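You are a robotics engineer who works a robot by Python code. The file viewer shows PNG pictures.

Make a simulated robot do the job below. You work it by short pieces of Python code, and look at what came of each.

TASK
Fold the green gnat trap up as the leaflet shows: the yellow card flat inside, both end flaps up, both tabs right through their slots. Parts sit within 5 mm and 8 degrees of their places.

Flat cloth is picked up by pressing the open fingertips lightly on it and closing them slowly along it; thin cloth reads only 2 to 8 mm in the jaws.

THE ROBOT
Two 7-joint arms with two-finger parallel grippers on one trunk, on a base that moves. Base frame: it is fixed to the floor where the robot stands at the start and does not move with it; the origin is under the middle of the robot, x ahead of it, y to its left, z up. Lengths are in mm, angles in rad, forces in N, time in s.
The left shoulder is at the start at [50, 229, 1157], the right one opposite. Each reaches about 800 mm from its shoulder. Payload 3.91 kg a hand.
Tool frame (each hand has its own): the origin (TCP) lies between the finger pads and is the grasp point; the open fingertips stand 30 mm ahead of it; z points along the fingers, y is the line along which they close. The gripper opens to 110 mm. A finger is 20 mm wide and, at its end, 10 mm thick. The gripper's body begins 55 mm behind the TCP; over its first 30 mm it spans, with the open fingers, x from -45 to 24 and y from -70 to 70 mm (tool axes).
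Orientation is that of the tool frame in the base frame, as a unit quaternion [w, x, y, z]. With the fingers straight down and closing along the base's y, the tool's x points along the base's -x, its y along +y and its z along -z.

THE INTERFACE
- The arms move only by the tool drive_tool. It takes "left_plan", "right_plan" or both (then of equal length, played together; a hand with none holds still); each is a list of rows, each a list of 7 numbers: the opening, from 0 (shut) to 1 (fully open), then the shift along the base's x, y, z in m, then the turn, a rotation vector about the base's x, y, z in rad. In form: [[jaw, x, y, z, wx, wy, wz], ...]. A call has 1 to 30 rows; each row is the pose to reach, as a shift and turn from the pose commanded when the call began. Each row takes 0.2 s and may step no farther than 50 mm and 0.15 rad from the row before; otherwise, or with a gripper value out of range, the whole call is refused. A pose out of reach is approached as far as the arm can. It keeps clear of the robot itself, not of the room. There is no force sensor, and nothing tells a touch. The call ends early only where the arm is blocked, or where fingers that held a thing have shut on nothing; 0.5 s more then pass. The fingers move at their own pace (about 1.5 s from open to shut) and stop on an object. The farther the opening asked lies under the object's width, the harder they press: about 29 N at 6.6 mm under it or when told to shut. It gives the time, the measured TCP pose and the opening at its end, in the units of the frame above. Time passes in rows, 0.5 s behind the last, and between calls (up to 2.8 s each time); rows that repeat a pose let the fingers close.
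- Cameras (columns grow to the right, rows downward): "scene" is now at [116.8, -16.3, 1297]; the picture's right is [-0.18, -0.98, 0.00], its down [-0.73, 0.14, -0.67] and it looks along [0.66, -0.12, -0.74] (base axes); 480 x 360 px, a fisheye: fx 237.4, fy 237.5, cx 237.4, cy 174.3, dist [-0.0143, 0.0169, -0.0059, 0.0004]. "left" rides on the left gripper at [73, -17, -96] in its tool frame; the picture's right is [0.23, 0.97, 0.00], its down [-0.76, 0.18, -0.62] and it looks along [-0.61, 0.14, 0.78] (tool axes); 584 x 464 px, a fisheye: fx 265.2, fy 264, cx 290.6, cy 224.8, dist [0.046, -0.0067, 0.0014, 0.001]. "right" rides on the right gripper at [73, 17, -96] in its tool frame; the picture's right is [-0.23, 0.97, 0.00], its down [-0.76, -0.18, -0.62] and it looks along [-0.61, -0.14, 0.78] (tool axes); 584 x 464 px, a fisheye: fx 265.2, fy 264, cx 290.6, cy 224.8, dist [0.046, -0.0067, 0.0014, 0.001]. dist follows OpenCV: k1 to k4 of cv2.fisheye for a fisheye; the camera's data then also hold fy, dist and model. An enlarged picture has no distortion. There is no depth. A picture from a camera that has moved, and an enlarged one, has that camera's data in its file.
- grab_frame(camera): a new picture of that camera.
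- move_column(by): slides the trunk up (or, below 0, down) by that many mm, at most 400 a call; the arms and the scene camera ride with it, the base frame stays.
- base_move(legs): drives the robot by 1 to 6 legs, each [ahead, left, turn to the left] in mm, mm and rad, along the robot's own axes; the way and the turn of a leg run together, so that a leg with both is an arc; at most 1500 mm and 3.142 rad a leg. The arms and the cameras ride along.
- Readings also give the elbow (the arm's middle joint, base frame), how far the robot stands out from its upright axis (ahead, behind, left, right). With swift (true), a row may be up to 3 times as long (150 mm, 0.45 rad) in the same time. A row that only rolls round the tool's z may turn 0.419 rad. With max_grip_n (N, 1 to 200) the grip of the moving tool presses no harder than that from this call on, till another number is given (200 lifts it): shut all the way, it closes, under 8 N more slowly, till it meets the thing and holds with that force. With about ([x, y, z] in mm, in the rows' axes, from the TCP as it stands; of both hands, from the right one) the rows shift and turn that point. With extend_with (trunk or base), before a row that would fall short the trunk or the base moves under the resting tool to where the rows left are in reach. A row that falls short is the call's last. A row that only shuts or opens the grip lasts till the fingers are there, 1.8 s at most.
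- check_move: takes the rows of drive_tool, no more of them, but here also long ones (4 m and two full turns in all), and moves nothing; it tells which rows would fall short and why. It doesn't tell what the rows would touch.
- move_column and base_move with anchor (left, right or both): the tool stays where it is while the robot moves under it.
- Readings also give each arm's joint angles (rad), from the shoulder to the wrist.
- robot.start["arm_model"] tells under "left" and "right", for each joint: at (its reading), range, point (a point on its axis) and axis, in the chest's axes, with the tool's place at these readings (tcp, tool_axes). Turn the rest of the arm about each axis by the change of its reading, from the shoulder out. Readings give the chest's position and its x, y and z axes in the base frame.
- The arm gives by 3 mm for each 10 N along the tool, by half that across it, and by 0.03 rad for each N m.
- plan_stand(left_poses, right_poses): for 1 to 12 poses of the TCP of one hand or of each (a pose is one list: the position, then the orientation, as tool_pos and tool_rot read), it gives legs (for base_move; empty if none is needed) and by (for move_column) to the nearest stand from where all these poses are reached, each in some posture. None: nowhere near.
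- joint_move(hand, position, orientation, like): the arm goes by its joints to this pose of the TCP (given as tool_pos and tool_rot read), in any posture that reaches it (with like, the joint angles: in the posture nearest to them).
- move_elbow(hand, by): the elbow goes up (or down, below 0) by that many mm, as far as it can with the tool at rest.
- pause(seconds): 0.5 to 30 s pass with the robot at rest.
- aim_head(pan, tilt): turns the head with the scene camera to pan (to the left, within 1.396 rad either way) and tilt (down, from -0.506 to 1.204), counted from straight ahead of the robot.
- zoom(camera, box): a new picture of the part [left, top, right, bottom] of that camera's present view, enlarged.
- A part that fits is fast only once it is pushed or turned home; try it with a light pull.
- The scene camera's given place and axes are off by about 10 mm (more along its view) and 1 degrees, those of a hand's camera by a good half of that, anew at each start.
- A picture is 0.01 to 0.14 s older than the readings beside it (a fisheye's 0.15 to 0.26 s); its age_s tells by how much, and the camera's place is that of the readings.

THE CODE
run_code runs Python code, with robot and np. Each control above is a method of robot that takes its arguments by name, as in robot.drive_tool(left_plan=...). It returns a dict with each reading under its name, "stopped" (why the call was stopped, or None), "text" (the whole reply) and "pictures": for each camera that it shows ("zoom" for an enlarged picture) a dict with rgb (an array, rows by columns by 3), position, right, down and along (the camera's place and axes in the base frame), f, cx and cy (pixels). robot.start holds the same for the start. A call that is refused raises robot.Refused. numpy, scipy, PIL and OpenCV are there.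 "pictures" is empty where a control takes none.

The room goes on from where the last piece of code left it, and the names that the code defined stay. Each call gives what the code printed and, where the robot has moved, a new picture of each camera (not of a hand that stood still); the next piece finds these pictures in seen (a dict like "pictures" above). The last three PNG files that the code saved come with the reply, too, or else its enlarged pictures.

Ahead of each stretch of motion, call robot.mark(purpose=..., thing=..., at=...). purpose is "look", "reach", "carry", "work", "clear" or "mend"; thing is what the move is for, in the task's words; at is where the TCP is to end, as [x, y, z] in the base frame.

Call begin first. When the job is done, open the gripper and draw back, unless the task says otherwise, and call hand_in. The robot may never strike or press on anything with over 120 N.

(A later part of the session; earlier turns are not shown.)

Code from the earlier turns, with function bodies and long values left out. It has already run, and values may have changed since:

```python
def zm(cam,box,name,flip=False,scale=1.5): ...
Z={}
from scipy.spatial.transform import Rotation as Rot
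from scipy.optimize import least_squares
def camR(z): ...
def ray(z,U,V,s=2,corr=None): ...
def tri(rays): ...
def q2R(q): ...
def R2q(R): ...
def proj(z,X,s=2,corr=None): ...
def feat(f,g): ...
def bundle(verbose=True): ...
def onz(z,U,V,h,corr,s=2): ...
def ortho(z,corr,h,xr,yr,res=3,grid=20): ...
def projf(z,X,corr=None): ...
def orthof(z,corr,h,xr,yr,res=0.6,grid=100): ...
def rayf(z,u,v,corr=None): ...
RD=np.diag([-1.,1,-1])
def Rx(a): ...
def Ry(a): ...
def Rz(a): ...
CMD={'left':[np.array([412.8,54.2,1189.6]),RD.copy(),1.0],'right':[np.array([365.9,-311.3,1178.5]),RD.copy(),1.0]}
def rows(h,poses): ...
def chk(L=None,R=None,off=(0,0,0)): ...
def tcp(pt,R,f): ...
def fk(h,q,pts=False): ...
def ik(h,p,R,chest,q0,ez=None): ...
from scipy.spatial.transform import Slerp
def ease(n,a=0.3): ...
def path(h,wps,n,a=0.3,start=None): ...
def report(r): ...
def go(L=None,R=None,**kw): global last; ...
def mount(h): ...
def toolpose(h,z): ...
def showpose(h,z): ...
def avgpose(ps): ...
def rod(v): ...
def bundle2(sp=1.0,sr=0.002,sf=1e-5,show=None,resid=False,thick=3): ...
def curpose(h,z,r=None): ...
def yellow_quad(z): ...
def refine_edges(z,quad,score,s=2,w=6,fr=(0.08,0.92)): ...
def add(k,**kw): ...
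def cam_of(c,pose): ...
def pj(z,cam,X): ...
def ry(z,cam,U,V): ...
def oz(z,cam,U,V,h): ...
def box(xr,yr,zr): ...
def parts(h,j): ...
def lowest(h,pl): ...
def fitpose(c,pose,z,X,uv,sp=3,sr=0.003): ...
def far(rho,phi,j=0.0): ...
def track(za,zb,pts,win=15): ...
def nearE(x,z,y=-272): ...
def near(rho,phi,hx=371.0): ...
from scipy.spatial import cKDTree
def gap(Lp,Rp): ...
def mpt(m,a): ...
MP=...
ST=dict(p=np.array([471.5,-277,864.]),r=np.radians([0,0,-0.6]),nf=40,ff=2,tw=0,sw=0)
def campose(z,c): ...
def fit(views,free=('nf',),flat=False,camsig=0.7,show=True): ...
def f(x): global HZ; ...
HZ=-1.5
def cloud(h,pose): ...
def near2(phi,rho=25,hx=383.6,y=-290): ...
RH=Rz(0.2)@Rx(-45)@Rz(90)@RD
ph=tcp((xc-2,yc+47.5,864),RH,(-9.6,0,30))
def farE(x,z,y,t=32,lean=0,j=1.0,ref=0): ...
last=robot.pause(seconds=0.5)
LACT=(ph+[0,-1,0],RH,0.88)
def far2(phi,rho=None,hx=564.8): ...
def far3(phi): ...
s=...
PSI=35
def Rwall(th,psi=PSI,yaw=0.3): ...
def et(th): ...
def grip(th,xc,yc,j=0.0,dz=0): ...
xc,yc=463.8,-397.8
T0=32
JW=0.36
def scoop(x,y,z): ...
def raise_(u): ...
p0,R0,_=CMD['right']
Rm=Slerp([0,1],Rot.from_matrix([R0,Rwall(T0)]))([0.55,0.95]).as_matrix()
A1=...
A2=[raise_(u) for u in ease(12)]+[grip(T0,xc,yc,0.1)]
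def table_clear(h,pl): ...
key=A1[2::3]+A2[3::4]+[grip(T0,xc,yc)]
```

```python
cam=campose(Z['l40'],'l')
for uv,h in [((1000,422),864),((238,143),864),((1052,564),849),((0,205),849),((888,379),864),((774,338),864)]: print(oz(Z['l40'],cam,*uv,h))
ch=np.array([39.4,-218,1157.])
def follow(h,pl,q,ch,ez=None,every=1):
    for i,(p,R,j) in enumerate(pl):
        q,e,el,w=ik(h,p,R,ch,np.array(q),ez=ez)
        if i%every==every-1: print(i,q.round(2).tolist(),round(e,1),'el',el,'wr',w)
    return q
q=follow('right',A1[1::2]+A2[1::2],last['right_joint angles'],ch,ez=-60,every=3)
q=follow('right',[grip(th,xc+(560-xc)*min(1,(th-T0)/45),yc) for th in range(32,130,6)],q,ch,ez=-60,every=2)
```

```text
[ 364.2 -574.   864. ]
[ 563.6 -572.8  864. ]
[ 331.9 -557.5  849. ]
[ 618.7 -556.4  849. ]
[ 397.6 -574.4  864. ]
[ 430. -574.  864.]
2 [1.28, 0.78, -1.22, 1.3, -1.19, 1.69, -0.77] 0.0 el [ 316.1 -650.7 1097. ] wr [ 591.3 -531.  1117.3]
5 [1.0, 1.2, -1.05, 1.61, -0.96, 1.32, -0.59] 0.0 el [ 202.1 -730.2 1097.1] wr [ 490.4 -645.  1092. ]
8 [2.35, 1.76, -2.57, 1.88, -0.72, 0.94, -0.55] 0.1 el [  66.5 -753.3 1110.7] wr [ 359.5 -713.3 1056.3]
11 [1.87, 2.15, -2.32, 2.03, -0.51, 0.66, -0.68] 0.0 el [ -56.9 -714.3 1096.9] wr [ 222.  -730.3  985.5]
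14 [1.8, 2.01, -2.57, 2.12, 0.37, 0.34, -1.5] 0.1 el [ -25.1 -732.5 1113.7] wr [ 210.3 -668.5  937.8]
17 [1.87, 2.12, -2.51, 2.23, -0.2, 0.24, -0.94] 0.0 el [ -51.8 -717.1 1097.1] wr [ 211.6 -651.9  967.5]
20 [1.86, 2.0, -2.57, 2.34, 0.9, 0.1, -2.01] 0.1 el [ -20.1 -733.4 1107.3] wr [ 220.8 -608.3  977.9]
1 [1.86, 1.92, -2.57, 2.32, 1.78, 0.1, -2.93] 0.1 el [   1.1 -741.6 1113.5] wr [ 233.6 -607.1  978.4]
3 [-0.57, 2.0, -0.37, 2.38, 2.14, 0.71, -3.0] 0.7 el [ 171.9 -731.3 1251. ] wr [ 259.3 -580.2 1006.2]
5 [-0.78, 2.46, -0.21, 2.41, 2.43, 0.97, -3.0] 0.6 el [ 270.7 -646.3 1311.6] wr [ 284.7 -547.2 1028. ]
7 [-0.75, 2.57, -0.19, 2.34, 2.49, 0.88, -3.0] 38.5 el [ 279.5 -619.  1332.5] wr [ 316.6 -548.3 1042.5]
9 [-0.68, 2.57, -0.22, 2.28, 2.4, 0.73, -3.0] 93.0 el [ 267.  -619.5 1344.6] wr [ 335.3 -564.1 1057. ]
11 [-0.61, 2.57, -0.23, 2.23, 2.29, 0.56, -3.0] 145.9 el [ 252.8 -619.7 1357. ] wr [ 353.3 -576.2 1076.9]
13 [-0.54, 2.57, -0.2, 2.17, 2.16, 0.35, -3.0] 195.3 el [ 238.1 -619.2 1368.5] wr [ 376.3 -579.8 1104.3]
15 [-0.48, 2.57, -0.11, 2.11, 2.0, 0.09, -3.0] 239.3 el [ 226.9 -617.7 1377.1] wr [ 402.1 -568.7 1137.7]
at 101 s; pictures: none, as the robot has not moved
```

```python
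def grip(th,xc,yc,j=0.0,dz=0):
    R=Rwall(th,PSI); return (tcp(np.array([xc-99.3+GX,yc-60,862.5+dz])+GT*et(th),R,(0,0,30)),R,j)
def scoop(x,y,z): R=Rwall(T0,PSI); return (tcp((x,y,z),R,(0,55*JW,30)),R,JW)
def test(psi,base,X2,Y2):
    global PSI,GX,GT
    PSI=psi; GX=44*np.cos(np.radians(psi)); GT=87-44*np.sin(np.radians(psi))
    Rm=Slerp([0,1],Rot.from_matrix([R0,Rwall(T0,PSI)]))([0.55]).as_matrix()[0]
    key=[((450,-545,965),Rm,0.55),scoop(385,-596,854),scoop(390,-571,854),grip(T0,xc,yc)]
    ths=(45,60,75,90,105,124,128)
    Rp=key+[grip(th,xc+(X2-xc)*min(1,(th-T0)/45),yc+(Y2-yc)*min(1,(th-T0)/45)) for th in ths]
    Lp=[tuple(CMD['left'])]*len(key)+[(ph+[X2-xc,180+Y2-yc,20],RH,0.27)]*len(ths)
    off=-np.array(base,float)
    t=robot.check_move(left_plan=rows('left',[(np.array(p)+off,r,j) for p,r,j in Lp]),right_plan=rows('right',[(np.array(p)+off,r,j) for p,r,j in Rp]))['text']
    print(psi,base,X2,Y2,t[:170])
for a in [(45,(0,0,0),560,yc),(55,(0,0,0),560,yc),(45,(0,0,-120),570,yc),(40,(-140,-120,0),xc,yc),(45,(-140,-160,0),xc,yc),(40,(-140,-120,-80),xc,yc),(40,(-140,-120,-140),xc,yc),(35,(-140,-160,-140),xc,yc),(40,(-140,0,-140),xc,yc)]: test(*a)
```

```text
45 (0, 0, 0) 560 -397.8 every row is in reach
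55 (0, 0, 0) 560 -397.8 every row is in reach
45 (0, 0, -120) 570 -397.8 every row is in reach
40 (-140, -120, 0) 463.8 -397.8 every row is in reach
45 (-140, -160, 0) 463.8 -397.8 every row is in reach
40 (-140, -120, -80) 463.8 -397.8 every row is in reach
40 (-140, -120, -140) 463.8 -397.8 every row is in reach
35 (-140, -160, -140) 463.8 -397.8 every row is in reach
40 (-140, 0, -140) 463.8 -397.8 every row is in reach
at 101 s; pictures: scene
```

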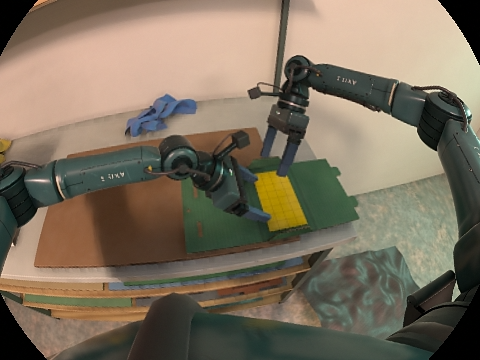

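```python
for a in [(42,(0,0,0),560,yc),(45,(0,0,0),540,yc),(45,(0,0,0),540,-340),(45,(0,0,0),560,-340),(45,(0,0,0),550,yc)]: test(*a)
def panel(part,ang,xc,yc):
    if part in('tw','sw'):
        L={'tw':116.3,'sw':152}[part]; g=[(part,s,r,-1.5) for s in np.linspace(-99.3,99.3,41) for r in np.linspace(0,L,31)]
        if part=='tw': g+=[(part,sg*s,r,-1.5) for sg in(-1,1) for s in np.linspace(34,66,7) for r in (120,125,130,135.8)]
    else: g=[(part,s*(50.5-17.3*r/30),r,-1.5) for s in np.linspace(-1,1,21) for r in np.linspace(0,30,7)]
    return np.array([mpt(m,{part:ang}) for m in g])+[xc,yc,864]
def dist(a,b): return round(float(cKDTree(a).query(b)[0].min()))
def es(th): a=np.radians(th); return np.array([0,np.cos(a),np.sin(a)])
def nout(th): a=np.radians(th); return np.array([0,np.sin(a),-np.cos(a)])
def push(th,xc,yc,s=142,tilt=45,j=0.25,dx=0):
    R=Rz(0.3)@Rx(-tilt)@Rz(90)@RD
    return (tcp(np.array([xc+dx,yc+60,862.5])+s*es(th)+1.5*nout(th),R,(9.6,0,30)),R,j)
for a,b,tl in [(60,124,45),(90,124,45),(112,124,45),(122,119,45),(112,124,35),(122,119,35),(122,119,55)]:
    Lq=push(a,550,-340,tilt=tl); Rq=grip(b,550,-340,0.03); cR=cloud('right',Rq); cL=cloud('left',Lq)
    print(a,b,tl,'hands',dist(cL,cR),'R-slotwall',dist(cR,panel('sw',a,550,-340)),'R-flap',dist(cR,panel('nf',87,550,-340)),'L-tabs',dist(cL,panel('tw',b,550,-340)))
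```

```text
42 (0, 0, 0) 560 -397.8 every row is in reach
45 (0, 0, 0) 540 -397.8 every row is in reach
45 (0, 0, 0) 540 -340 every row is in reach
45 (0, 0, 0) 560 -340 every row is in reach
45 (0, 0, 0) 550 -397.8 every row is in reach
60 124 45 hands 100 R-slotwall 35 R-flap 18 L-tabs 117
90 124 45 hands 47 R-slotwall 12 R-flap 18 L-tabs 55
112 124 45 hands 16 R-slotwall 12 R-flap 18 L-tabs 13
122 119 45 hands 8 R-slotwall 5 R-flap 21 L-tabs 7
112 124 35 hands 17 R-slotwall 12 R-flap 18 L-tabs 16
122 119 35 hands 9 R-slotwall 5 R-flap 21 L-tabs 10
122 119 55 hands 9 R-slotwall 5 R-flap 21 L-tabs 4
at 101 s; pictures: scene
```

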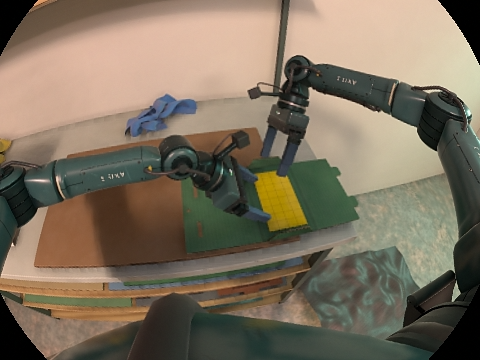

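```python
PSI=44; GX=32; GT=52
def raise_(u):
    phi=T0*u; d=5+(115.5-GT-5)*u**2; Q=np.array([0,yc-60,861.0])+115.5*et(phi)-d*et(T0)
    return scoop(390+(xc-99.3+GX-390)*u**2,Q[1],Q[2])
Rm=Slerp([0,1],Rot.from_matrix([R0,Rwall(T0,PSI)]))([0.55,0.95]).as_matrix()
A1=path('right',[(p0+[4,-8,22],R0,1.0),((455,-545,965),Rm[0],0.55),(scoop(384,-606,878)[0],Rm[1],JW),scoop(386,-592,855),scoop(390,-571,854)],30,a=0.25)
A2=[raise_(u) for u in ease(14)]
print(table_clear('right',A1+A2)); tw0=np.vstack([panel('tw',0,xc,yc),panel('ff',87,xc,yc)]); print([dist(cloud('right',P),tw0) for P in A1])
t=robot.check_move(right_plan=rows('right',A1))['text']; print(t)
if 'every row' in t:
    robot.mark(purpose='reach',thing='wall with the tabs',at=A1[-1][0].tolist())
    r=go(R=A1)
    Z['l41']=zm('left',[340,0,460,70],'a.png',scale=1.3); Z['r23']=zm('right',[180,60,420,300],'b.png',scale=1.3); showpose('right',Z['r23'])
```

```text
[24, 34, 43, 45, 47, 52, 58, 61, 62, 63, 64, 64, 65, 66, 67, 68, 68, 67, 65, 63, 61, 60, 58, 56, 52, 44, 30, 20, 11, 8, 9, 11, 11, 13, 15, 18, 21, 24, 26, 27, 28, 28, 27, 27]
[8, 11, 19, 19, 19, 20, 25, 31, 40, 49, 50, 51, 52, 53, 54, 55, 55, 53, 50, 45, 40, 33, 28, 26, 24, 18, 8, 6, 5, 5]
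every row is in reach
left cmd [ 462.9 -335.6  884.5] read-cmd [ 0.5 -1.4  7.5] rot [-0.9 -0.1  0.1] w 96.5 q [1.299, 0.309, -1.653, 1.628, -1.59, 0.653, -0.353] elbow [378.8, 84.6, 1072.9]
right cmd [ 368.5 -578.3  881.8] read-cmd [-0.1  0.2  0.1] rot [-0.1  0.   0.2] w 39.8 q [1.632, 1.899, -2.381, 2.059, 0.117, 0.421, -1.161] elbow [0.7, -743.7, 1135.0]
stopped: None t 107.1 chest [38.6, -218.8, 1155.2] [45.1, -219.9, -0.007]
right cam-derived [ 369.1 -576.4  883.1] minus cmd [0.7 1.9 1.2] [-0.08, 0.04, 0.04]
at 107 s; pictures: scene, right, a.png, b.png
```

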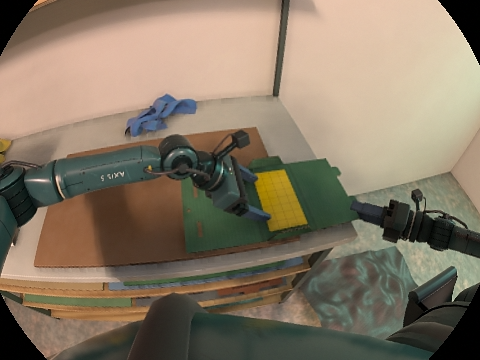

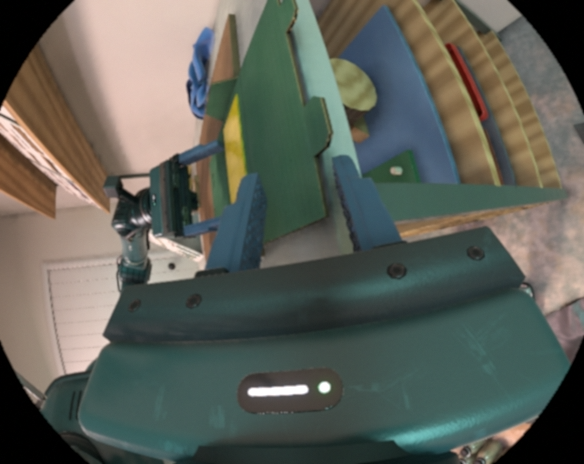

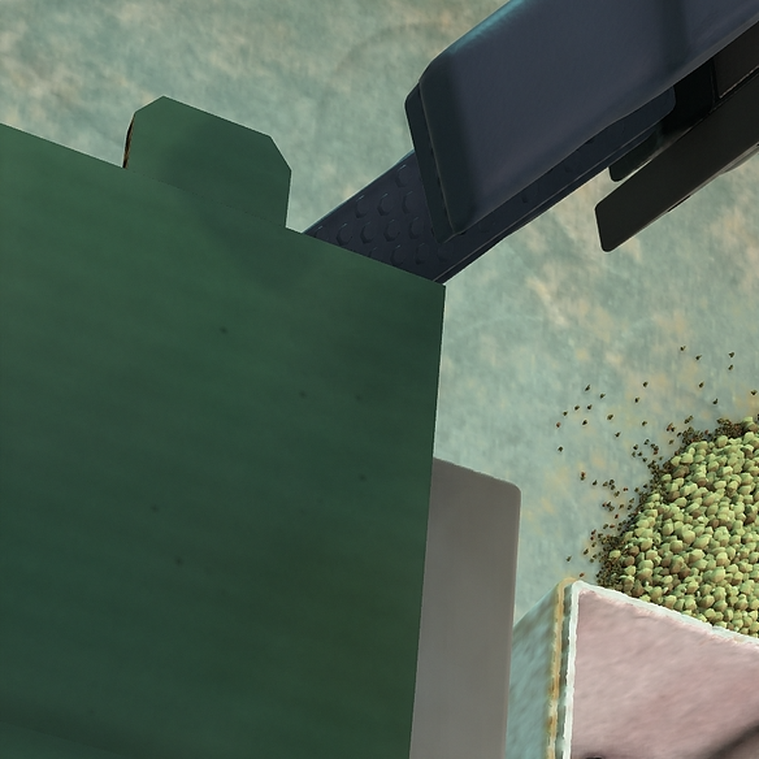

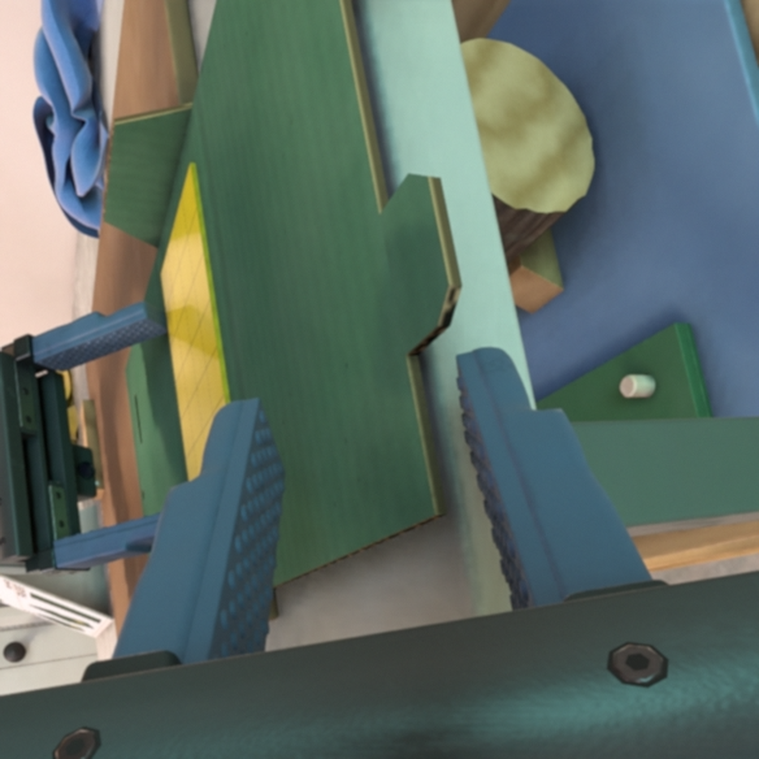

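```python
X2=550
rest=[grip(T0,xc,yc)]+[grip(th,xc+(X2-xc)*min(1,(th-T0)/55),yc) for th in (45,60,75,90,105,124,130)]
t=robot.check_move(right_plan=rows('right',A2+rest),left_plan=rows('left',[tuple(CMD['left'])]*15+[(ph+[X2-xc,180,20],RH,0.27)]*7))['text']; print(t)
if 'every row' in t:
    robot.mark(purpose='work',thing='wall with the tabs',at=A2[-1][0].tolist())
    r=go(R=A2)
    Z['l42']=zm('left',[60,0,520,330],'a.png',scale=2); Z['r24']=zm('right',[180,20,420,260],'b.png',scale=1.5); showpose('right',Z['r24'])
```

```text
every row is in reach
left cmd [ 462.9 -335.6  884.5] read-cmd [ 0.8 -1.1  7.6] rot [-0.8 -0.1  0.1] w 96.5 q [1.299, 0.311, -1.653, 1.628, -1.59, 0.654, -0.353] elbow [381.3, 83.9, 1073.9]
right cmd [ 375.  -509.2  916.4] read-cmd [-0.8  0.1 -1.3] rot [-0.2 -0.  -0. ] w 40.3 q [1.682, 1.88, -2.381, 2.3, 0.126, 0.152, -1.14] elbow [6.8, -750.0, 1133.1]
stopped: None t 110.3 chest [38.5, -219.0, 1155.2] [45.0, -219.9, -0.007]
right cam-derived [ 373.8 -508.5  915.7] minus cmd [-1.2  0.7 -0.7] [-0.22, 0.05, -0.05]
at 110 s; pictures: scene, right, a.png, b.png
```

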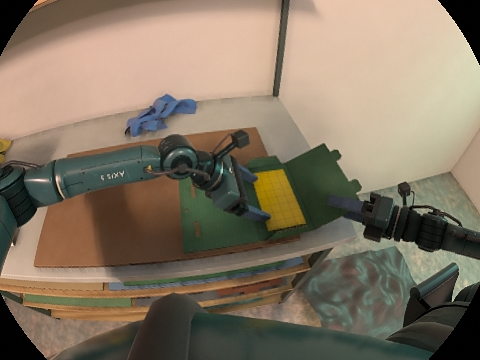

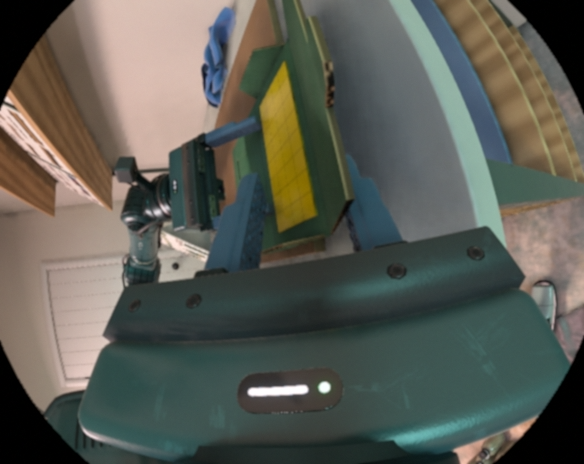

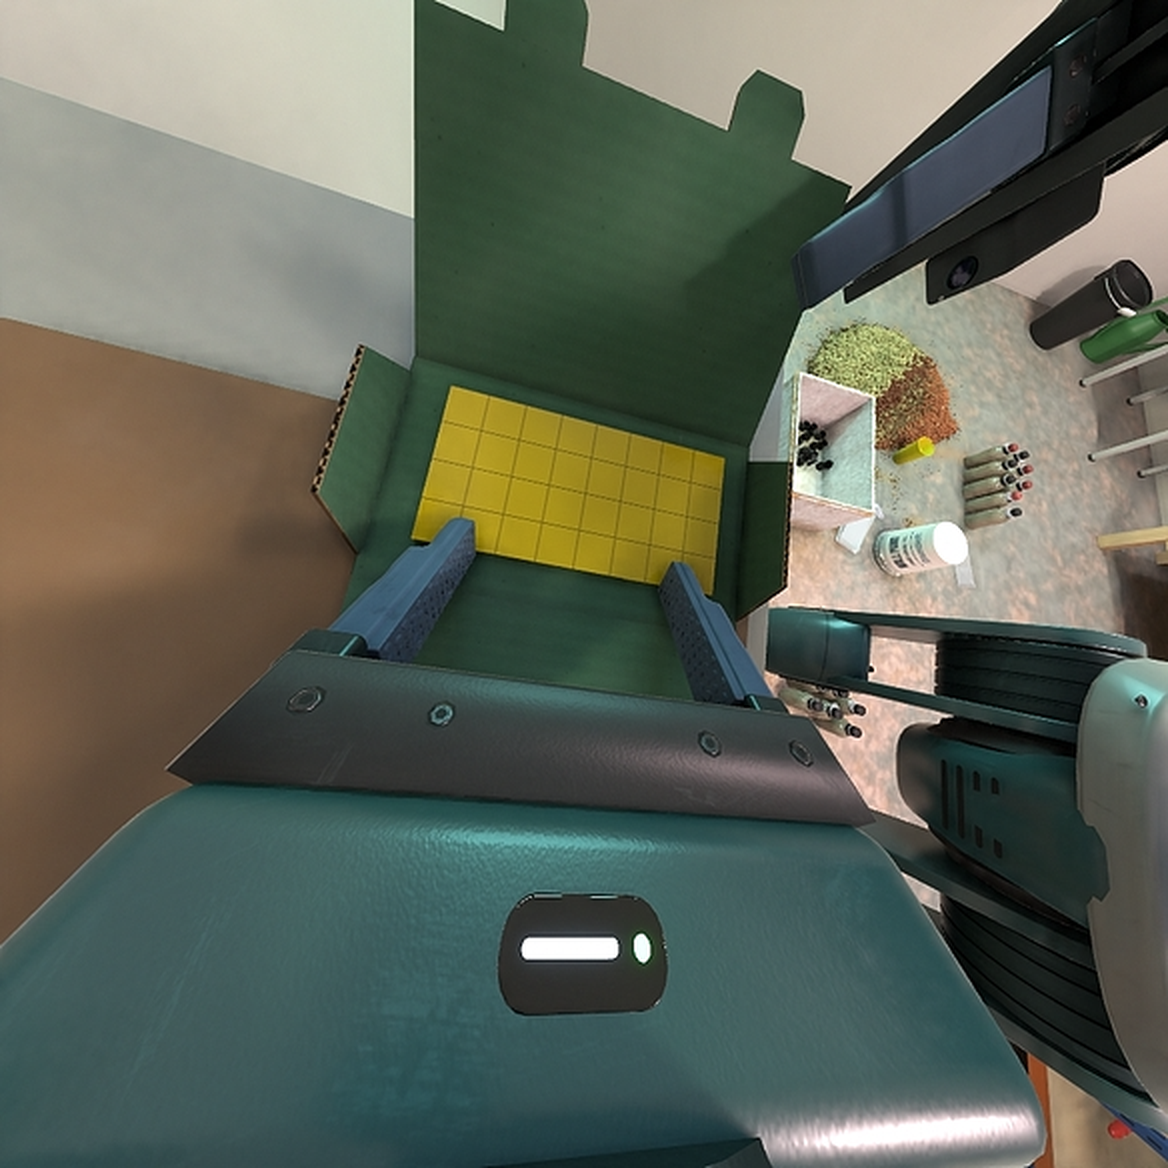

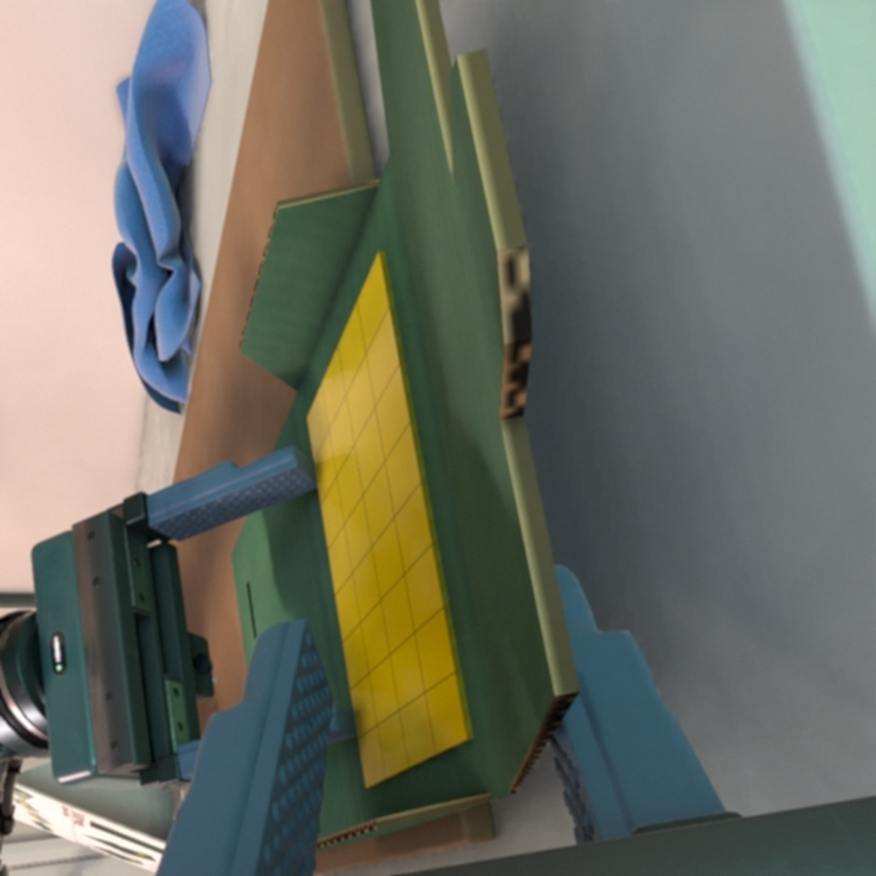

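```python
ST['tw']=32
MP.update(tN1=('tw',-66,116.3,0),tN2=('tw',-34,116.3,0),tF2=('tw',34,116.3,0),tF1=('tw',66,116.3,0))
s=fit({'l42':(2,dict(cNR=(725,457),cFR=(452,385),cFL=(411,539),cNL=(712,594),ffR=(365,346),ffL=(316,494),ffR0=(412,372),ffL0=(358,552),nfR0=(747,462),nfR=(790,462),nfL=(783,588),nfL0=(735,618),twN=(852,186),tN1=(792,158),tN2=(728,131),tF2=(583,66),tF1=(504,30))),
       'r24':(1.5,dict(cFR=(381,253),cFL=(306,418),cNR=(469,740),cNL=(367,788),twN=(553,697),tN1=(502,420)))},free=('tw','nf','ff'))
print(s.fun)
```

```text
floor [ 465.2 -393.5  863.3] rot [0.3 0.1 0.3] {'tw': 30.3, 'nf': 82.1, 'ff': 81.7} maxres 2.8 dcam [ 0.   0.   0.6 -0.  -0.  -0.6]
[-1.6  2.5 -1.2  2.5 -1.1  1.5 -1.4  2.3 -0.1 -0.8  0.3 -2.   2.1  0.3  2.8  0.5 -1.1 -0.6  0.  -0.4  0.4 -1.4 -1.3  0.6  0.4 -0.3  0.2  0.2  1.2
 -0.2 -0.1 -0.6  0.4 -0.   0.2 -0.   0.9  0.3 -0.7 -0.3 -1.3  0.5  1.7 -0.4 -0.7  0.3  0.1  0.1  0.8 -0.1 -0.1 -0.8  0.1  0.1 -0. ]
at 110 s; pictures: none, as the robot has not moved
```

```python
Z['l43']=zm('left',[60,30,220,200],'a.png',scale=1.5)
Z['l44']=zm('left',[380,80,520,260],'b.png',scale=1.5)
Z['s15']=zm('scene',[235,140,370,250],'c.png',scale=2)
```

```text
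at 110 s; pictures: a.png, b.png, c.png
```

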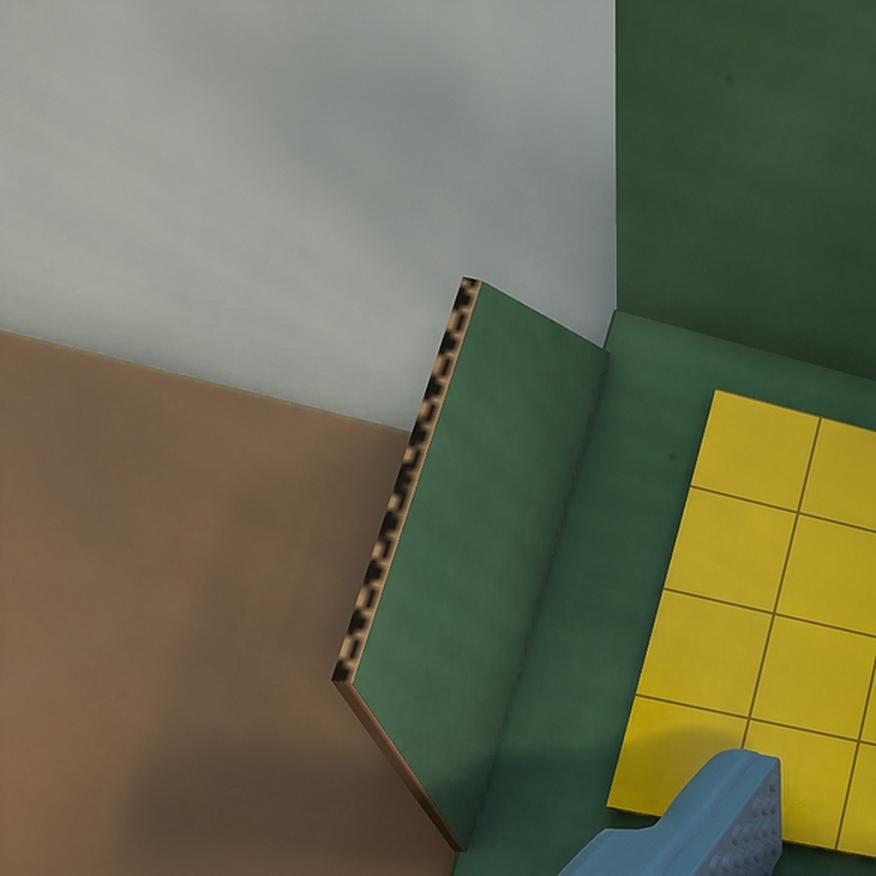

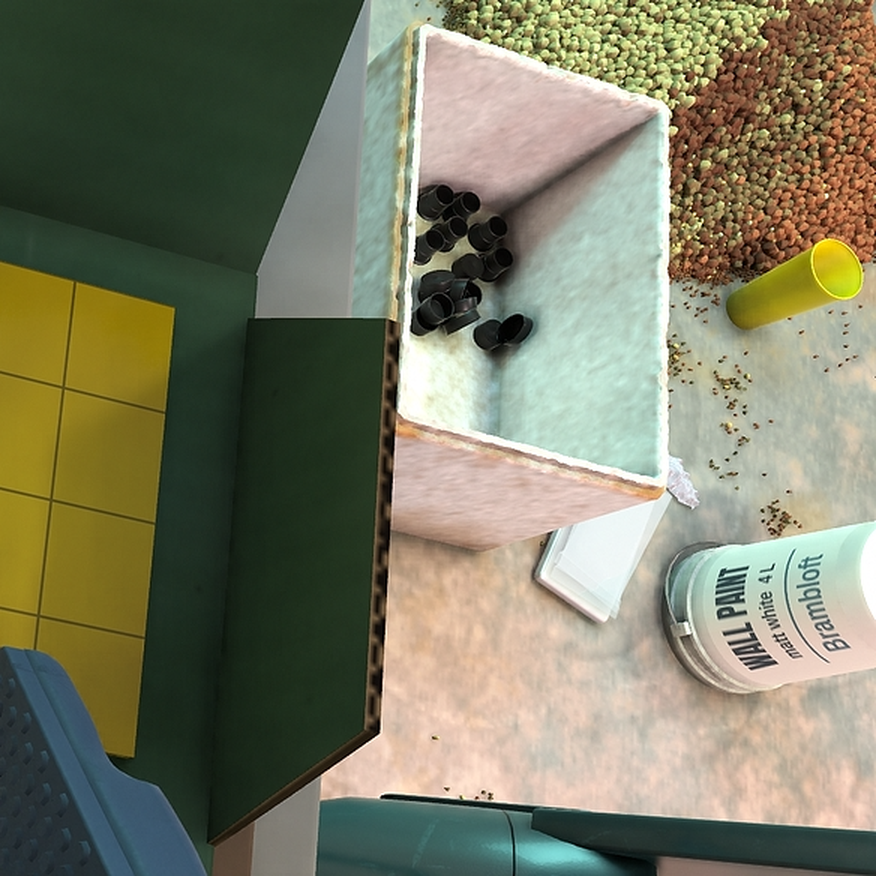

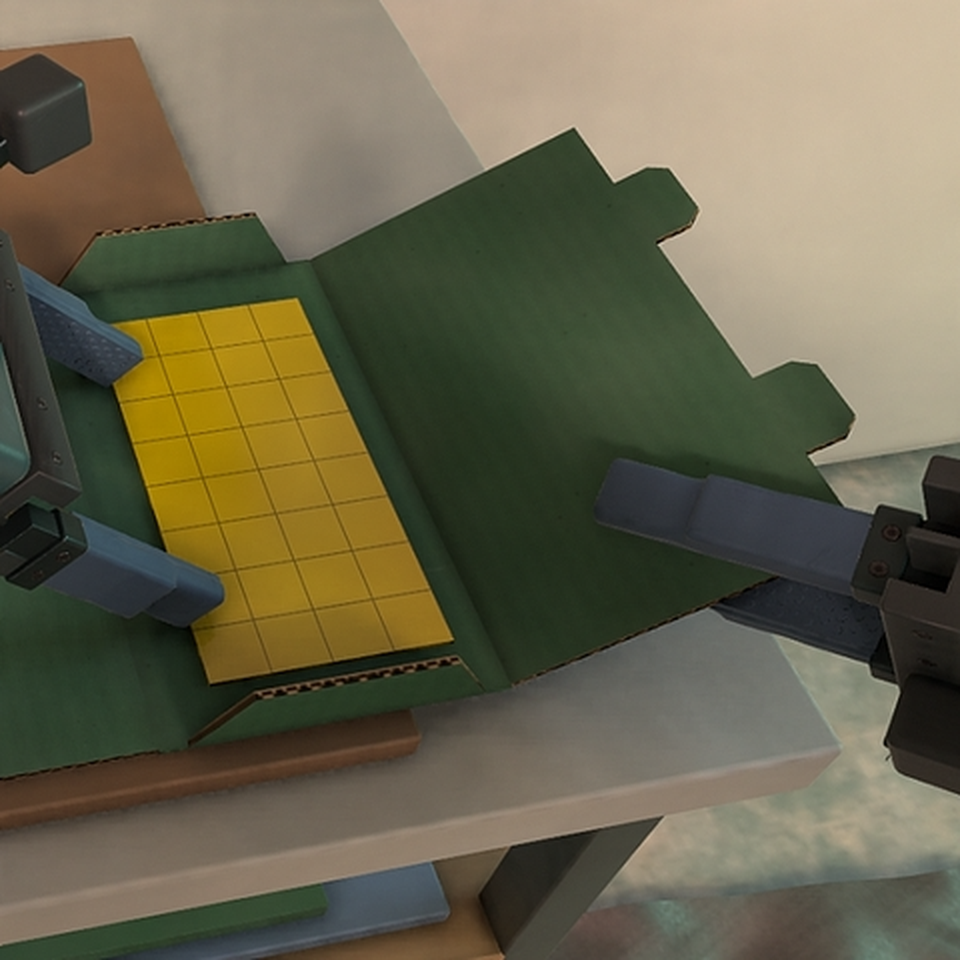

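```python
GEO=dict(hz=-1.5,fl=29.7,hx=100.,fw=33.2,bw=50.5,br=1.2,cz=2.0,ts=116.3)
def fit2(states,geo_free=('fl','hx','fw','bw','br'),camsig=1.0,verbose=True):
    # states: list of (views{img:(scale,pts)}, cams{img:(group,cam)}, init dict of free params)
    x0=[GEO[g] for g in geo_free]; idx=[]
    for V,C,ini in states:
        gs=sorted({C[k][0] for k in V}); idx.append((len(x0),list(ini),gs)); x0+=list(ini.values())+[0]*6*len(gs)
    def pt(m,a,g):
        if isinstance(m,str):
            if m[0]=='c':
                v=np.array([80*(1 if m[1]=='F' else -1),42.5*(1 if m[2]=='L' else -1),g['cz']]); return Rz(a['cr'])@v+[a['cx'],a['cy'],0]
            if m[:2] in('nf','ff'):
                sg=1 if m[2]=='L' else -1; m=(m[:2],sg*g['bw'],g['br'],0) if m.endswith('0') else (m[:2],sg*g['fw'],g['fl'],-3 if m.endswith('o') else 0)
            else:
                m=MP[m]
                if m[0]=='tw' and m[2]==116.3: m=(m[0],m[1],g['ts'],m[3])
        X=mpt(m,a)
        if m[0] in('nf','ff'): X[0]+=np.sign(X[0])*(g['hx']-100)
        return X
    lab=[]
    def f(x):
        global HZ
        g=dict(GEO); g.update(zip(geo_free,x)); HZ=g['hz']; r=[]; pr=[(g[n]-GEO[n])/0.7 for n in geo_free]; lab.clear()
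        for (V,C,ini),(o,names,gs) in zip(states,idx):
            a=dict(z=864,rx=0,ry=0); a.update(zip(names,x[o:])); R=Rz(a['yaw'])@Rx(a['rx'])@Ry(a['ry']); p=np.array([a['x'],a['y'],a['z']]); o2=o+len(names)
            for k,(sc,pts) in V.items():
                d=x[o2+6*gs.index(C[k][0]):][:6]; cam=(C[k][1][0]+d[:3],rod(d[3:]/1000)@C[k][1][1])
                for m,uv in pts.items(): r+=list((pj(Z[k],cam,p+R@pt(m,a,g))-((np.array(uv)+.5)*2/sc-.5))/2); lab.append((k,m))
            pr+=list(x[o2:o2+6*len(gs)]/np.tile([camsig]*3+[3]*3,len(gs)))
        return np.array(r+pr)
    s=least_squares(f,np.array(x0,float),x_scale='jac',loss='soft_l1'); sd=np.sqrt(np.diag(np.linalg.pinv(s.jac.T@s.jac)))
    print({n:round(float(v),2) for n,v in zip(geo_free,s.x)},'rms',np.sqrt((s.fun**2).mean()).round(2)); out=[]
    for o,names,gs in idx:
        print(', '.join(f'{n} {v:.1f}±{e:.1f}' for n,v,e in zip(names,s.x[o:],sd[o:]))); out.append(dict(zip(names,s.x[o:])))
        print('   dcam',{g:s.x[o+len(names)+6*i:][:6].round(1).tolist() for i,g in enumerate(gs)})
    print([(l,e.round(1).tolist()) for l,e in zip(lab,s.fun[:2*len(lab)].reshape(-1,2)) if np.hypot(*e)>2])
    return out,dict(zip(geo_free,s.x))
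def cams_for(V,now=True):
    return {k:(k[0],campose(Z[k],k[0]) if now or k[0]=='s' else cam_of(k[0],toolpose({'l':'left','r':'right'}[k[0]],Z[k]))) for k in V}
V1={'l38':(1.5,dict(cFR=(725,381),cFL=(618,795),ffR=(510,260),ffL=(384,655),ffRo=(491,254),ffLo=(361,651),ffR0=(626,332),ffL0=(485,824))),
    'l39':(1.5,dict(cNR=(181,297),cNL=(141,743),nfR=(395,294),nfL=(375,700),nfR0=(257,298),nfL0=(218,816))),
    'r22':(1.5,dict(cFL=(215,476),cFR=(268,858),ffL=(301,484),ffR=(341,850),ffL0=(316,391)))}
V2={'l43':(1.5,dict(cFR=(716,390),cFL=(608,806),ffR=(482,281),ffL=(354,683),ffRo=(463,277),ffLo=(331,680),ffR0=(609,351),ffL0=(465,851))),
    'l44':(1.5,dict(cNR=(175,308),cNL=(134,757),nfR=(385,318),nfL=(363,730),nfR0=(247,318),nfL0=(208,843))),
    's15':(2,dict(cFR=(299,298),cNR=(453,640),cNL=(210,682),ffR=(257,218),ffL=(100,236),ffR0=(284,263),nfL=(257,691),nfLo=(258,699),nfR=(459,656),nfRo=(462,664),twF=(574,127),tF1=(614,183),tF2=(655,242),tN2=(753,378),tN1=(805,452))),
    'r24':(1.5,dict(cFR=(381,253),cFL=(306,418),cNR=(469,740),cNL=(367,788),twN=(553,697),tN1=(502,420),ffR=(278,209),ffL=(243,350)))}
st1=(V1,cams_for(V1,False),dict(x=464,y=-397,yaw=0,nf=87,ff=87,cx=0,cy=0,cr=0)); st2=(V2,cams_for(V2),dict(x=465,y=-394,yaw=0,rx=0,nf=85,ff=85,tw=30,cx=0,cy=0,cr=0))
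o,g=fit2([st1,st2],geo_free=('fl','hx','fw','bw','br','ts','hz'))
```

```text
{'fl': 29.68, 'hx': 100.05, 'fw': 33.0, 'bw': 50.19, 'br': 1.26, 'ts': 116.72, 'hz': -1.21} rms 0.56
x 464.3±1.5, y -396.7±0.9, yaw 0.3±0.2, nf 86.3±0.7, ff 88.1±0.5, cx -1.8±0.2, cy -2.0±0.2, cr 0.1±0.1
   dcam {'l': [1.2, 0.6, 0.4, -0.4, -2.0, 0.4], 'r': [-1.2, -0.6, 0.4, -0.4, 2.6, 0.5]}
x 465.4±0.7, y -391.6±0.8, yaw 0.3±0.1, rx 0.1±0.2, nf 86.4±0.7, ff 86.5±0.5, tw 29.3±0.3, cx -2.3±0.2, cy -4.3±0.2, cr 0.0±0.1
   dcam {'l': [0.2, 0.4, 0.4, 0.5, -0.7, -1.2], 'r': [-0.2, -0.5, -0.4, 0.3, -0.1, 0.9], 's': [-0.0, 0.1, 0.2, -1.9, 0.2, 0.4]}
[(('s15', 'ffR0'), [2.2, 0.4]), (('r24', 'twN'), [1.1, -1.8]), (('r24', 'ffL'), [-2.0, 1.0])]
at 110 s; pictures: none, as the robot has not moved
```

```python
GEO.update(g); HZ=GEO['hz']
xc,yc=465.4,-392.0; T0=32
Gp=grip(T0,xc,yc,0.14)
robot.mark(purpose='reach',thing='wall with the tabs',at=Gp[0].tolist())
r=go(R=path('right',[Gp],4)+[grip(T0,xc,yc,0.0)])
last=robot.pause(seconds=0.5)
Z['r25']=zm('right',[180,20,420,260],'b.png',scale=2); showpose('right',Z['r25'])
Z['s16']=zm('scene',[235,140,370,250],'c.png',scale=2)
```

```text
left cmd [ 462.9 -335.6  884.5] read-cmd [ 0.6 -1.3  7.6] rot [-0.9 -0.1  0.1] w 96.6 q [1.299, 0.311, -1.653, 1.628, -1.59, 0.653, -0.351] elbow [381.3, 83.9, 1073.9]
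right cmd [ 376.6 -513.9  901.1] read-cmd [-0.8  0.9  0.8] rot [ 0.1 -0.2 -0. ] w 2.5 q [1.796, 1.881, -2.513, 2.253, 0.141, 0.176, -1.19] elbow [11.2, -745.6, 1123.1]
stopped: None t 112.0 chest [38.5, -218.9, 1155.2] [45.1, -219.8, -0.007]
right cam-derived [ 376.2 -510.5  901.1] minus cmd [-0.4  3.4 -0. ] [0.13, -0.28, -0.23]
at 113 s; pictures: scene, right, b.png, c.png
```

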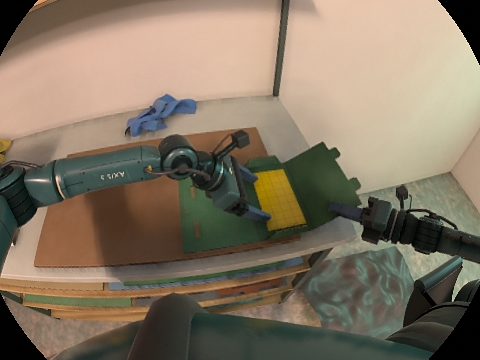

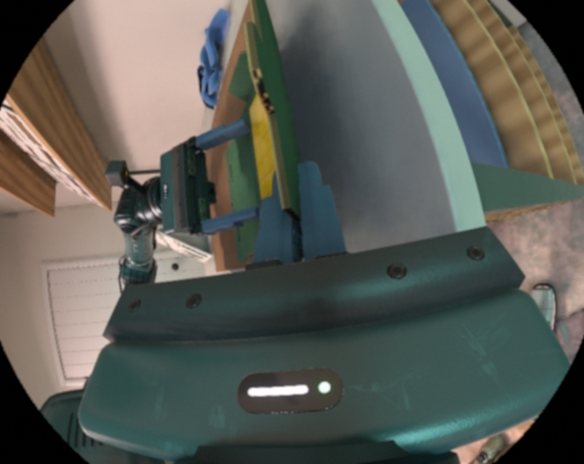

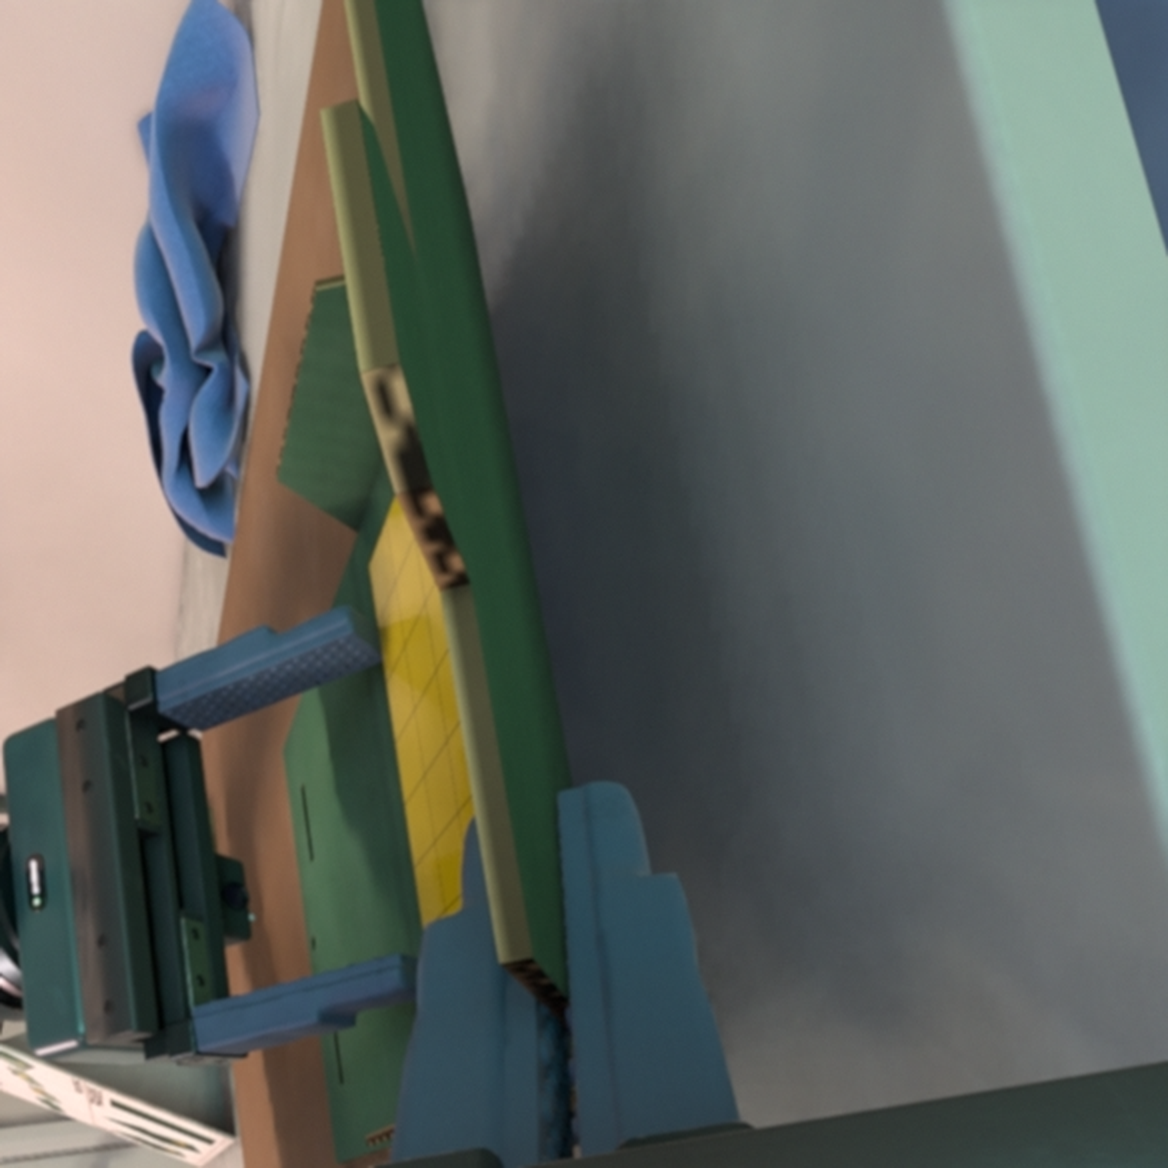

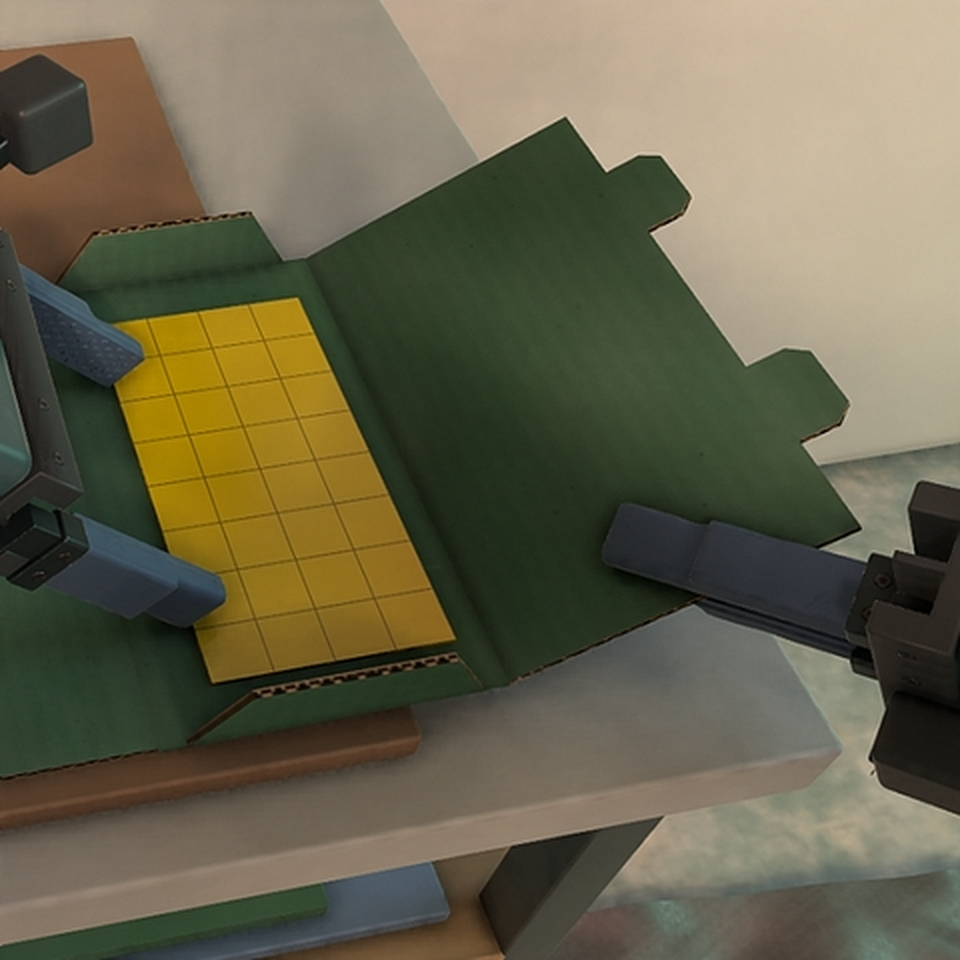

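```python
RK=Rz(0.7)@Rx(-26)@Rz(90)@RD
def edgeL(x,y,z,R=RK,j=0.88): return (tcp((x,y,z),R,(-9.6,0,30)),R,j)
p0,R0,_=CMD['left']
Lp=[(p0+[0,0,d],R0,0.88) for d in (3,8)]
Lp+=path('left',[(p0+[0,-2,22],R0,0.88),edgeL(462,-425,880),edgeL(462,-441,869)],12,start=Lp[-1])
tw=panel('tw',32,466,-390.3)
print(gap(Lp,[CMD['right']]*30),[dist(cloud('left',P),tw) for P in Lp],[float(v) for v in lowest('left',Lp)])
t=robot.check_move(left_plan=rows('left',Lp))['text']; print(t)
if 'every row' in t:
    robot.mark(purpose='mend',thing='yellow card',at=Lp[-1][0].tolist())
    r=go(L=Lp); last=robot.pause(seconds=0.5)
    Z['l45']=zm('left',[60,0,520,330],'a.png',scale=2); showpose('left',Z['l45'])
    Z['s17']=zm('scene',[235,140,370,250],'c.png',scale=2)
```

```text
[123, 123, 122, 120, 117, 109, 99, 86, 72, 59, 47, 38, 34, 33] [87, 88, 88, 90, 87, 80, 70, 58, 47, 36, 28, 20, 12, 8] [859.2, 864.2, 867.9, 877.2, 878.8, 879.5, 879.9, 880.1, 880.1, 880.0, 879.9, 877.2, 871.0, 868.8]
every row is in reach
left cmd [ 461.9 -436.5  900.2] read-cmd [-0.2  0.3  0.1] rot [-0.2  0.2 -0.2] w 96.5 q [1.443, -0.171, -1.7, 1.204, -1.559, 0.977, -0.201] elbow [388.2, -62.2, 1115.2]
right cmd [ 376.6 -513.9  901.1] read-cmd [-0.2  0.6  1.6] rot [ 0.4 -0.2 -0. ] w 2.2 q [1.801, 1.881, -2.52, 2.25, 0.143, 0.182, -1.19] elbow [9.6, -747.3, 1121.7]
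stopped: None t 115.6 chest [39.7, -219.7, 1156.4] [45.1, -219.8, -0.007]
left cam-derived [ 461.  -436.2  899.3] minus cmd [-1.   0.3 -0.9] [-0.22, 0.17, -0.11]
at 116 s; pictures: scene, left, a.png, c.png
```

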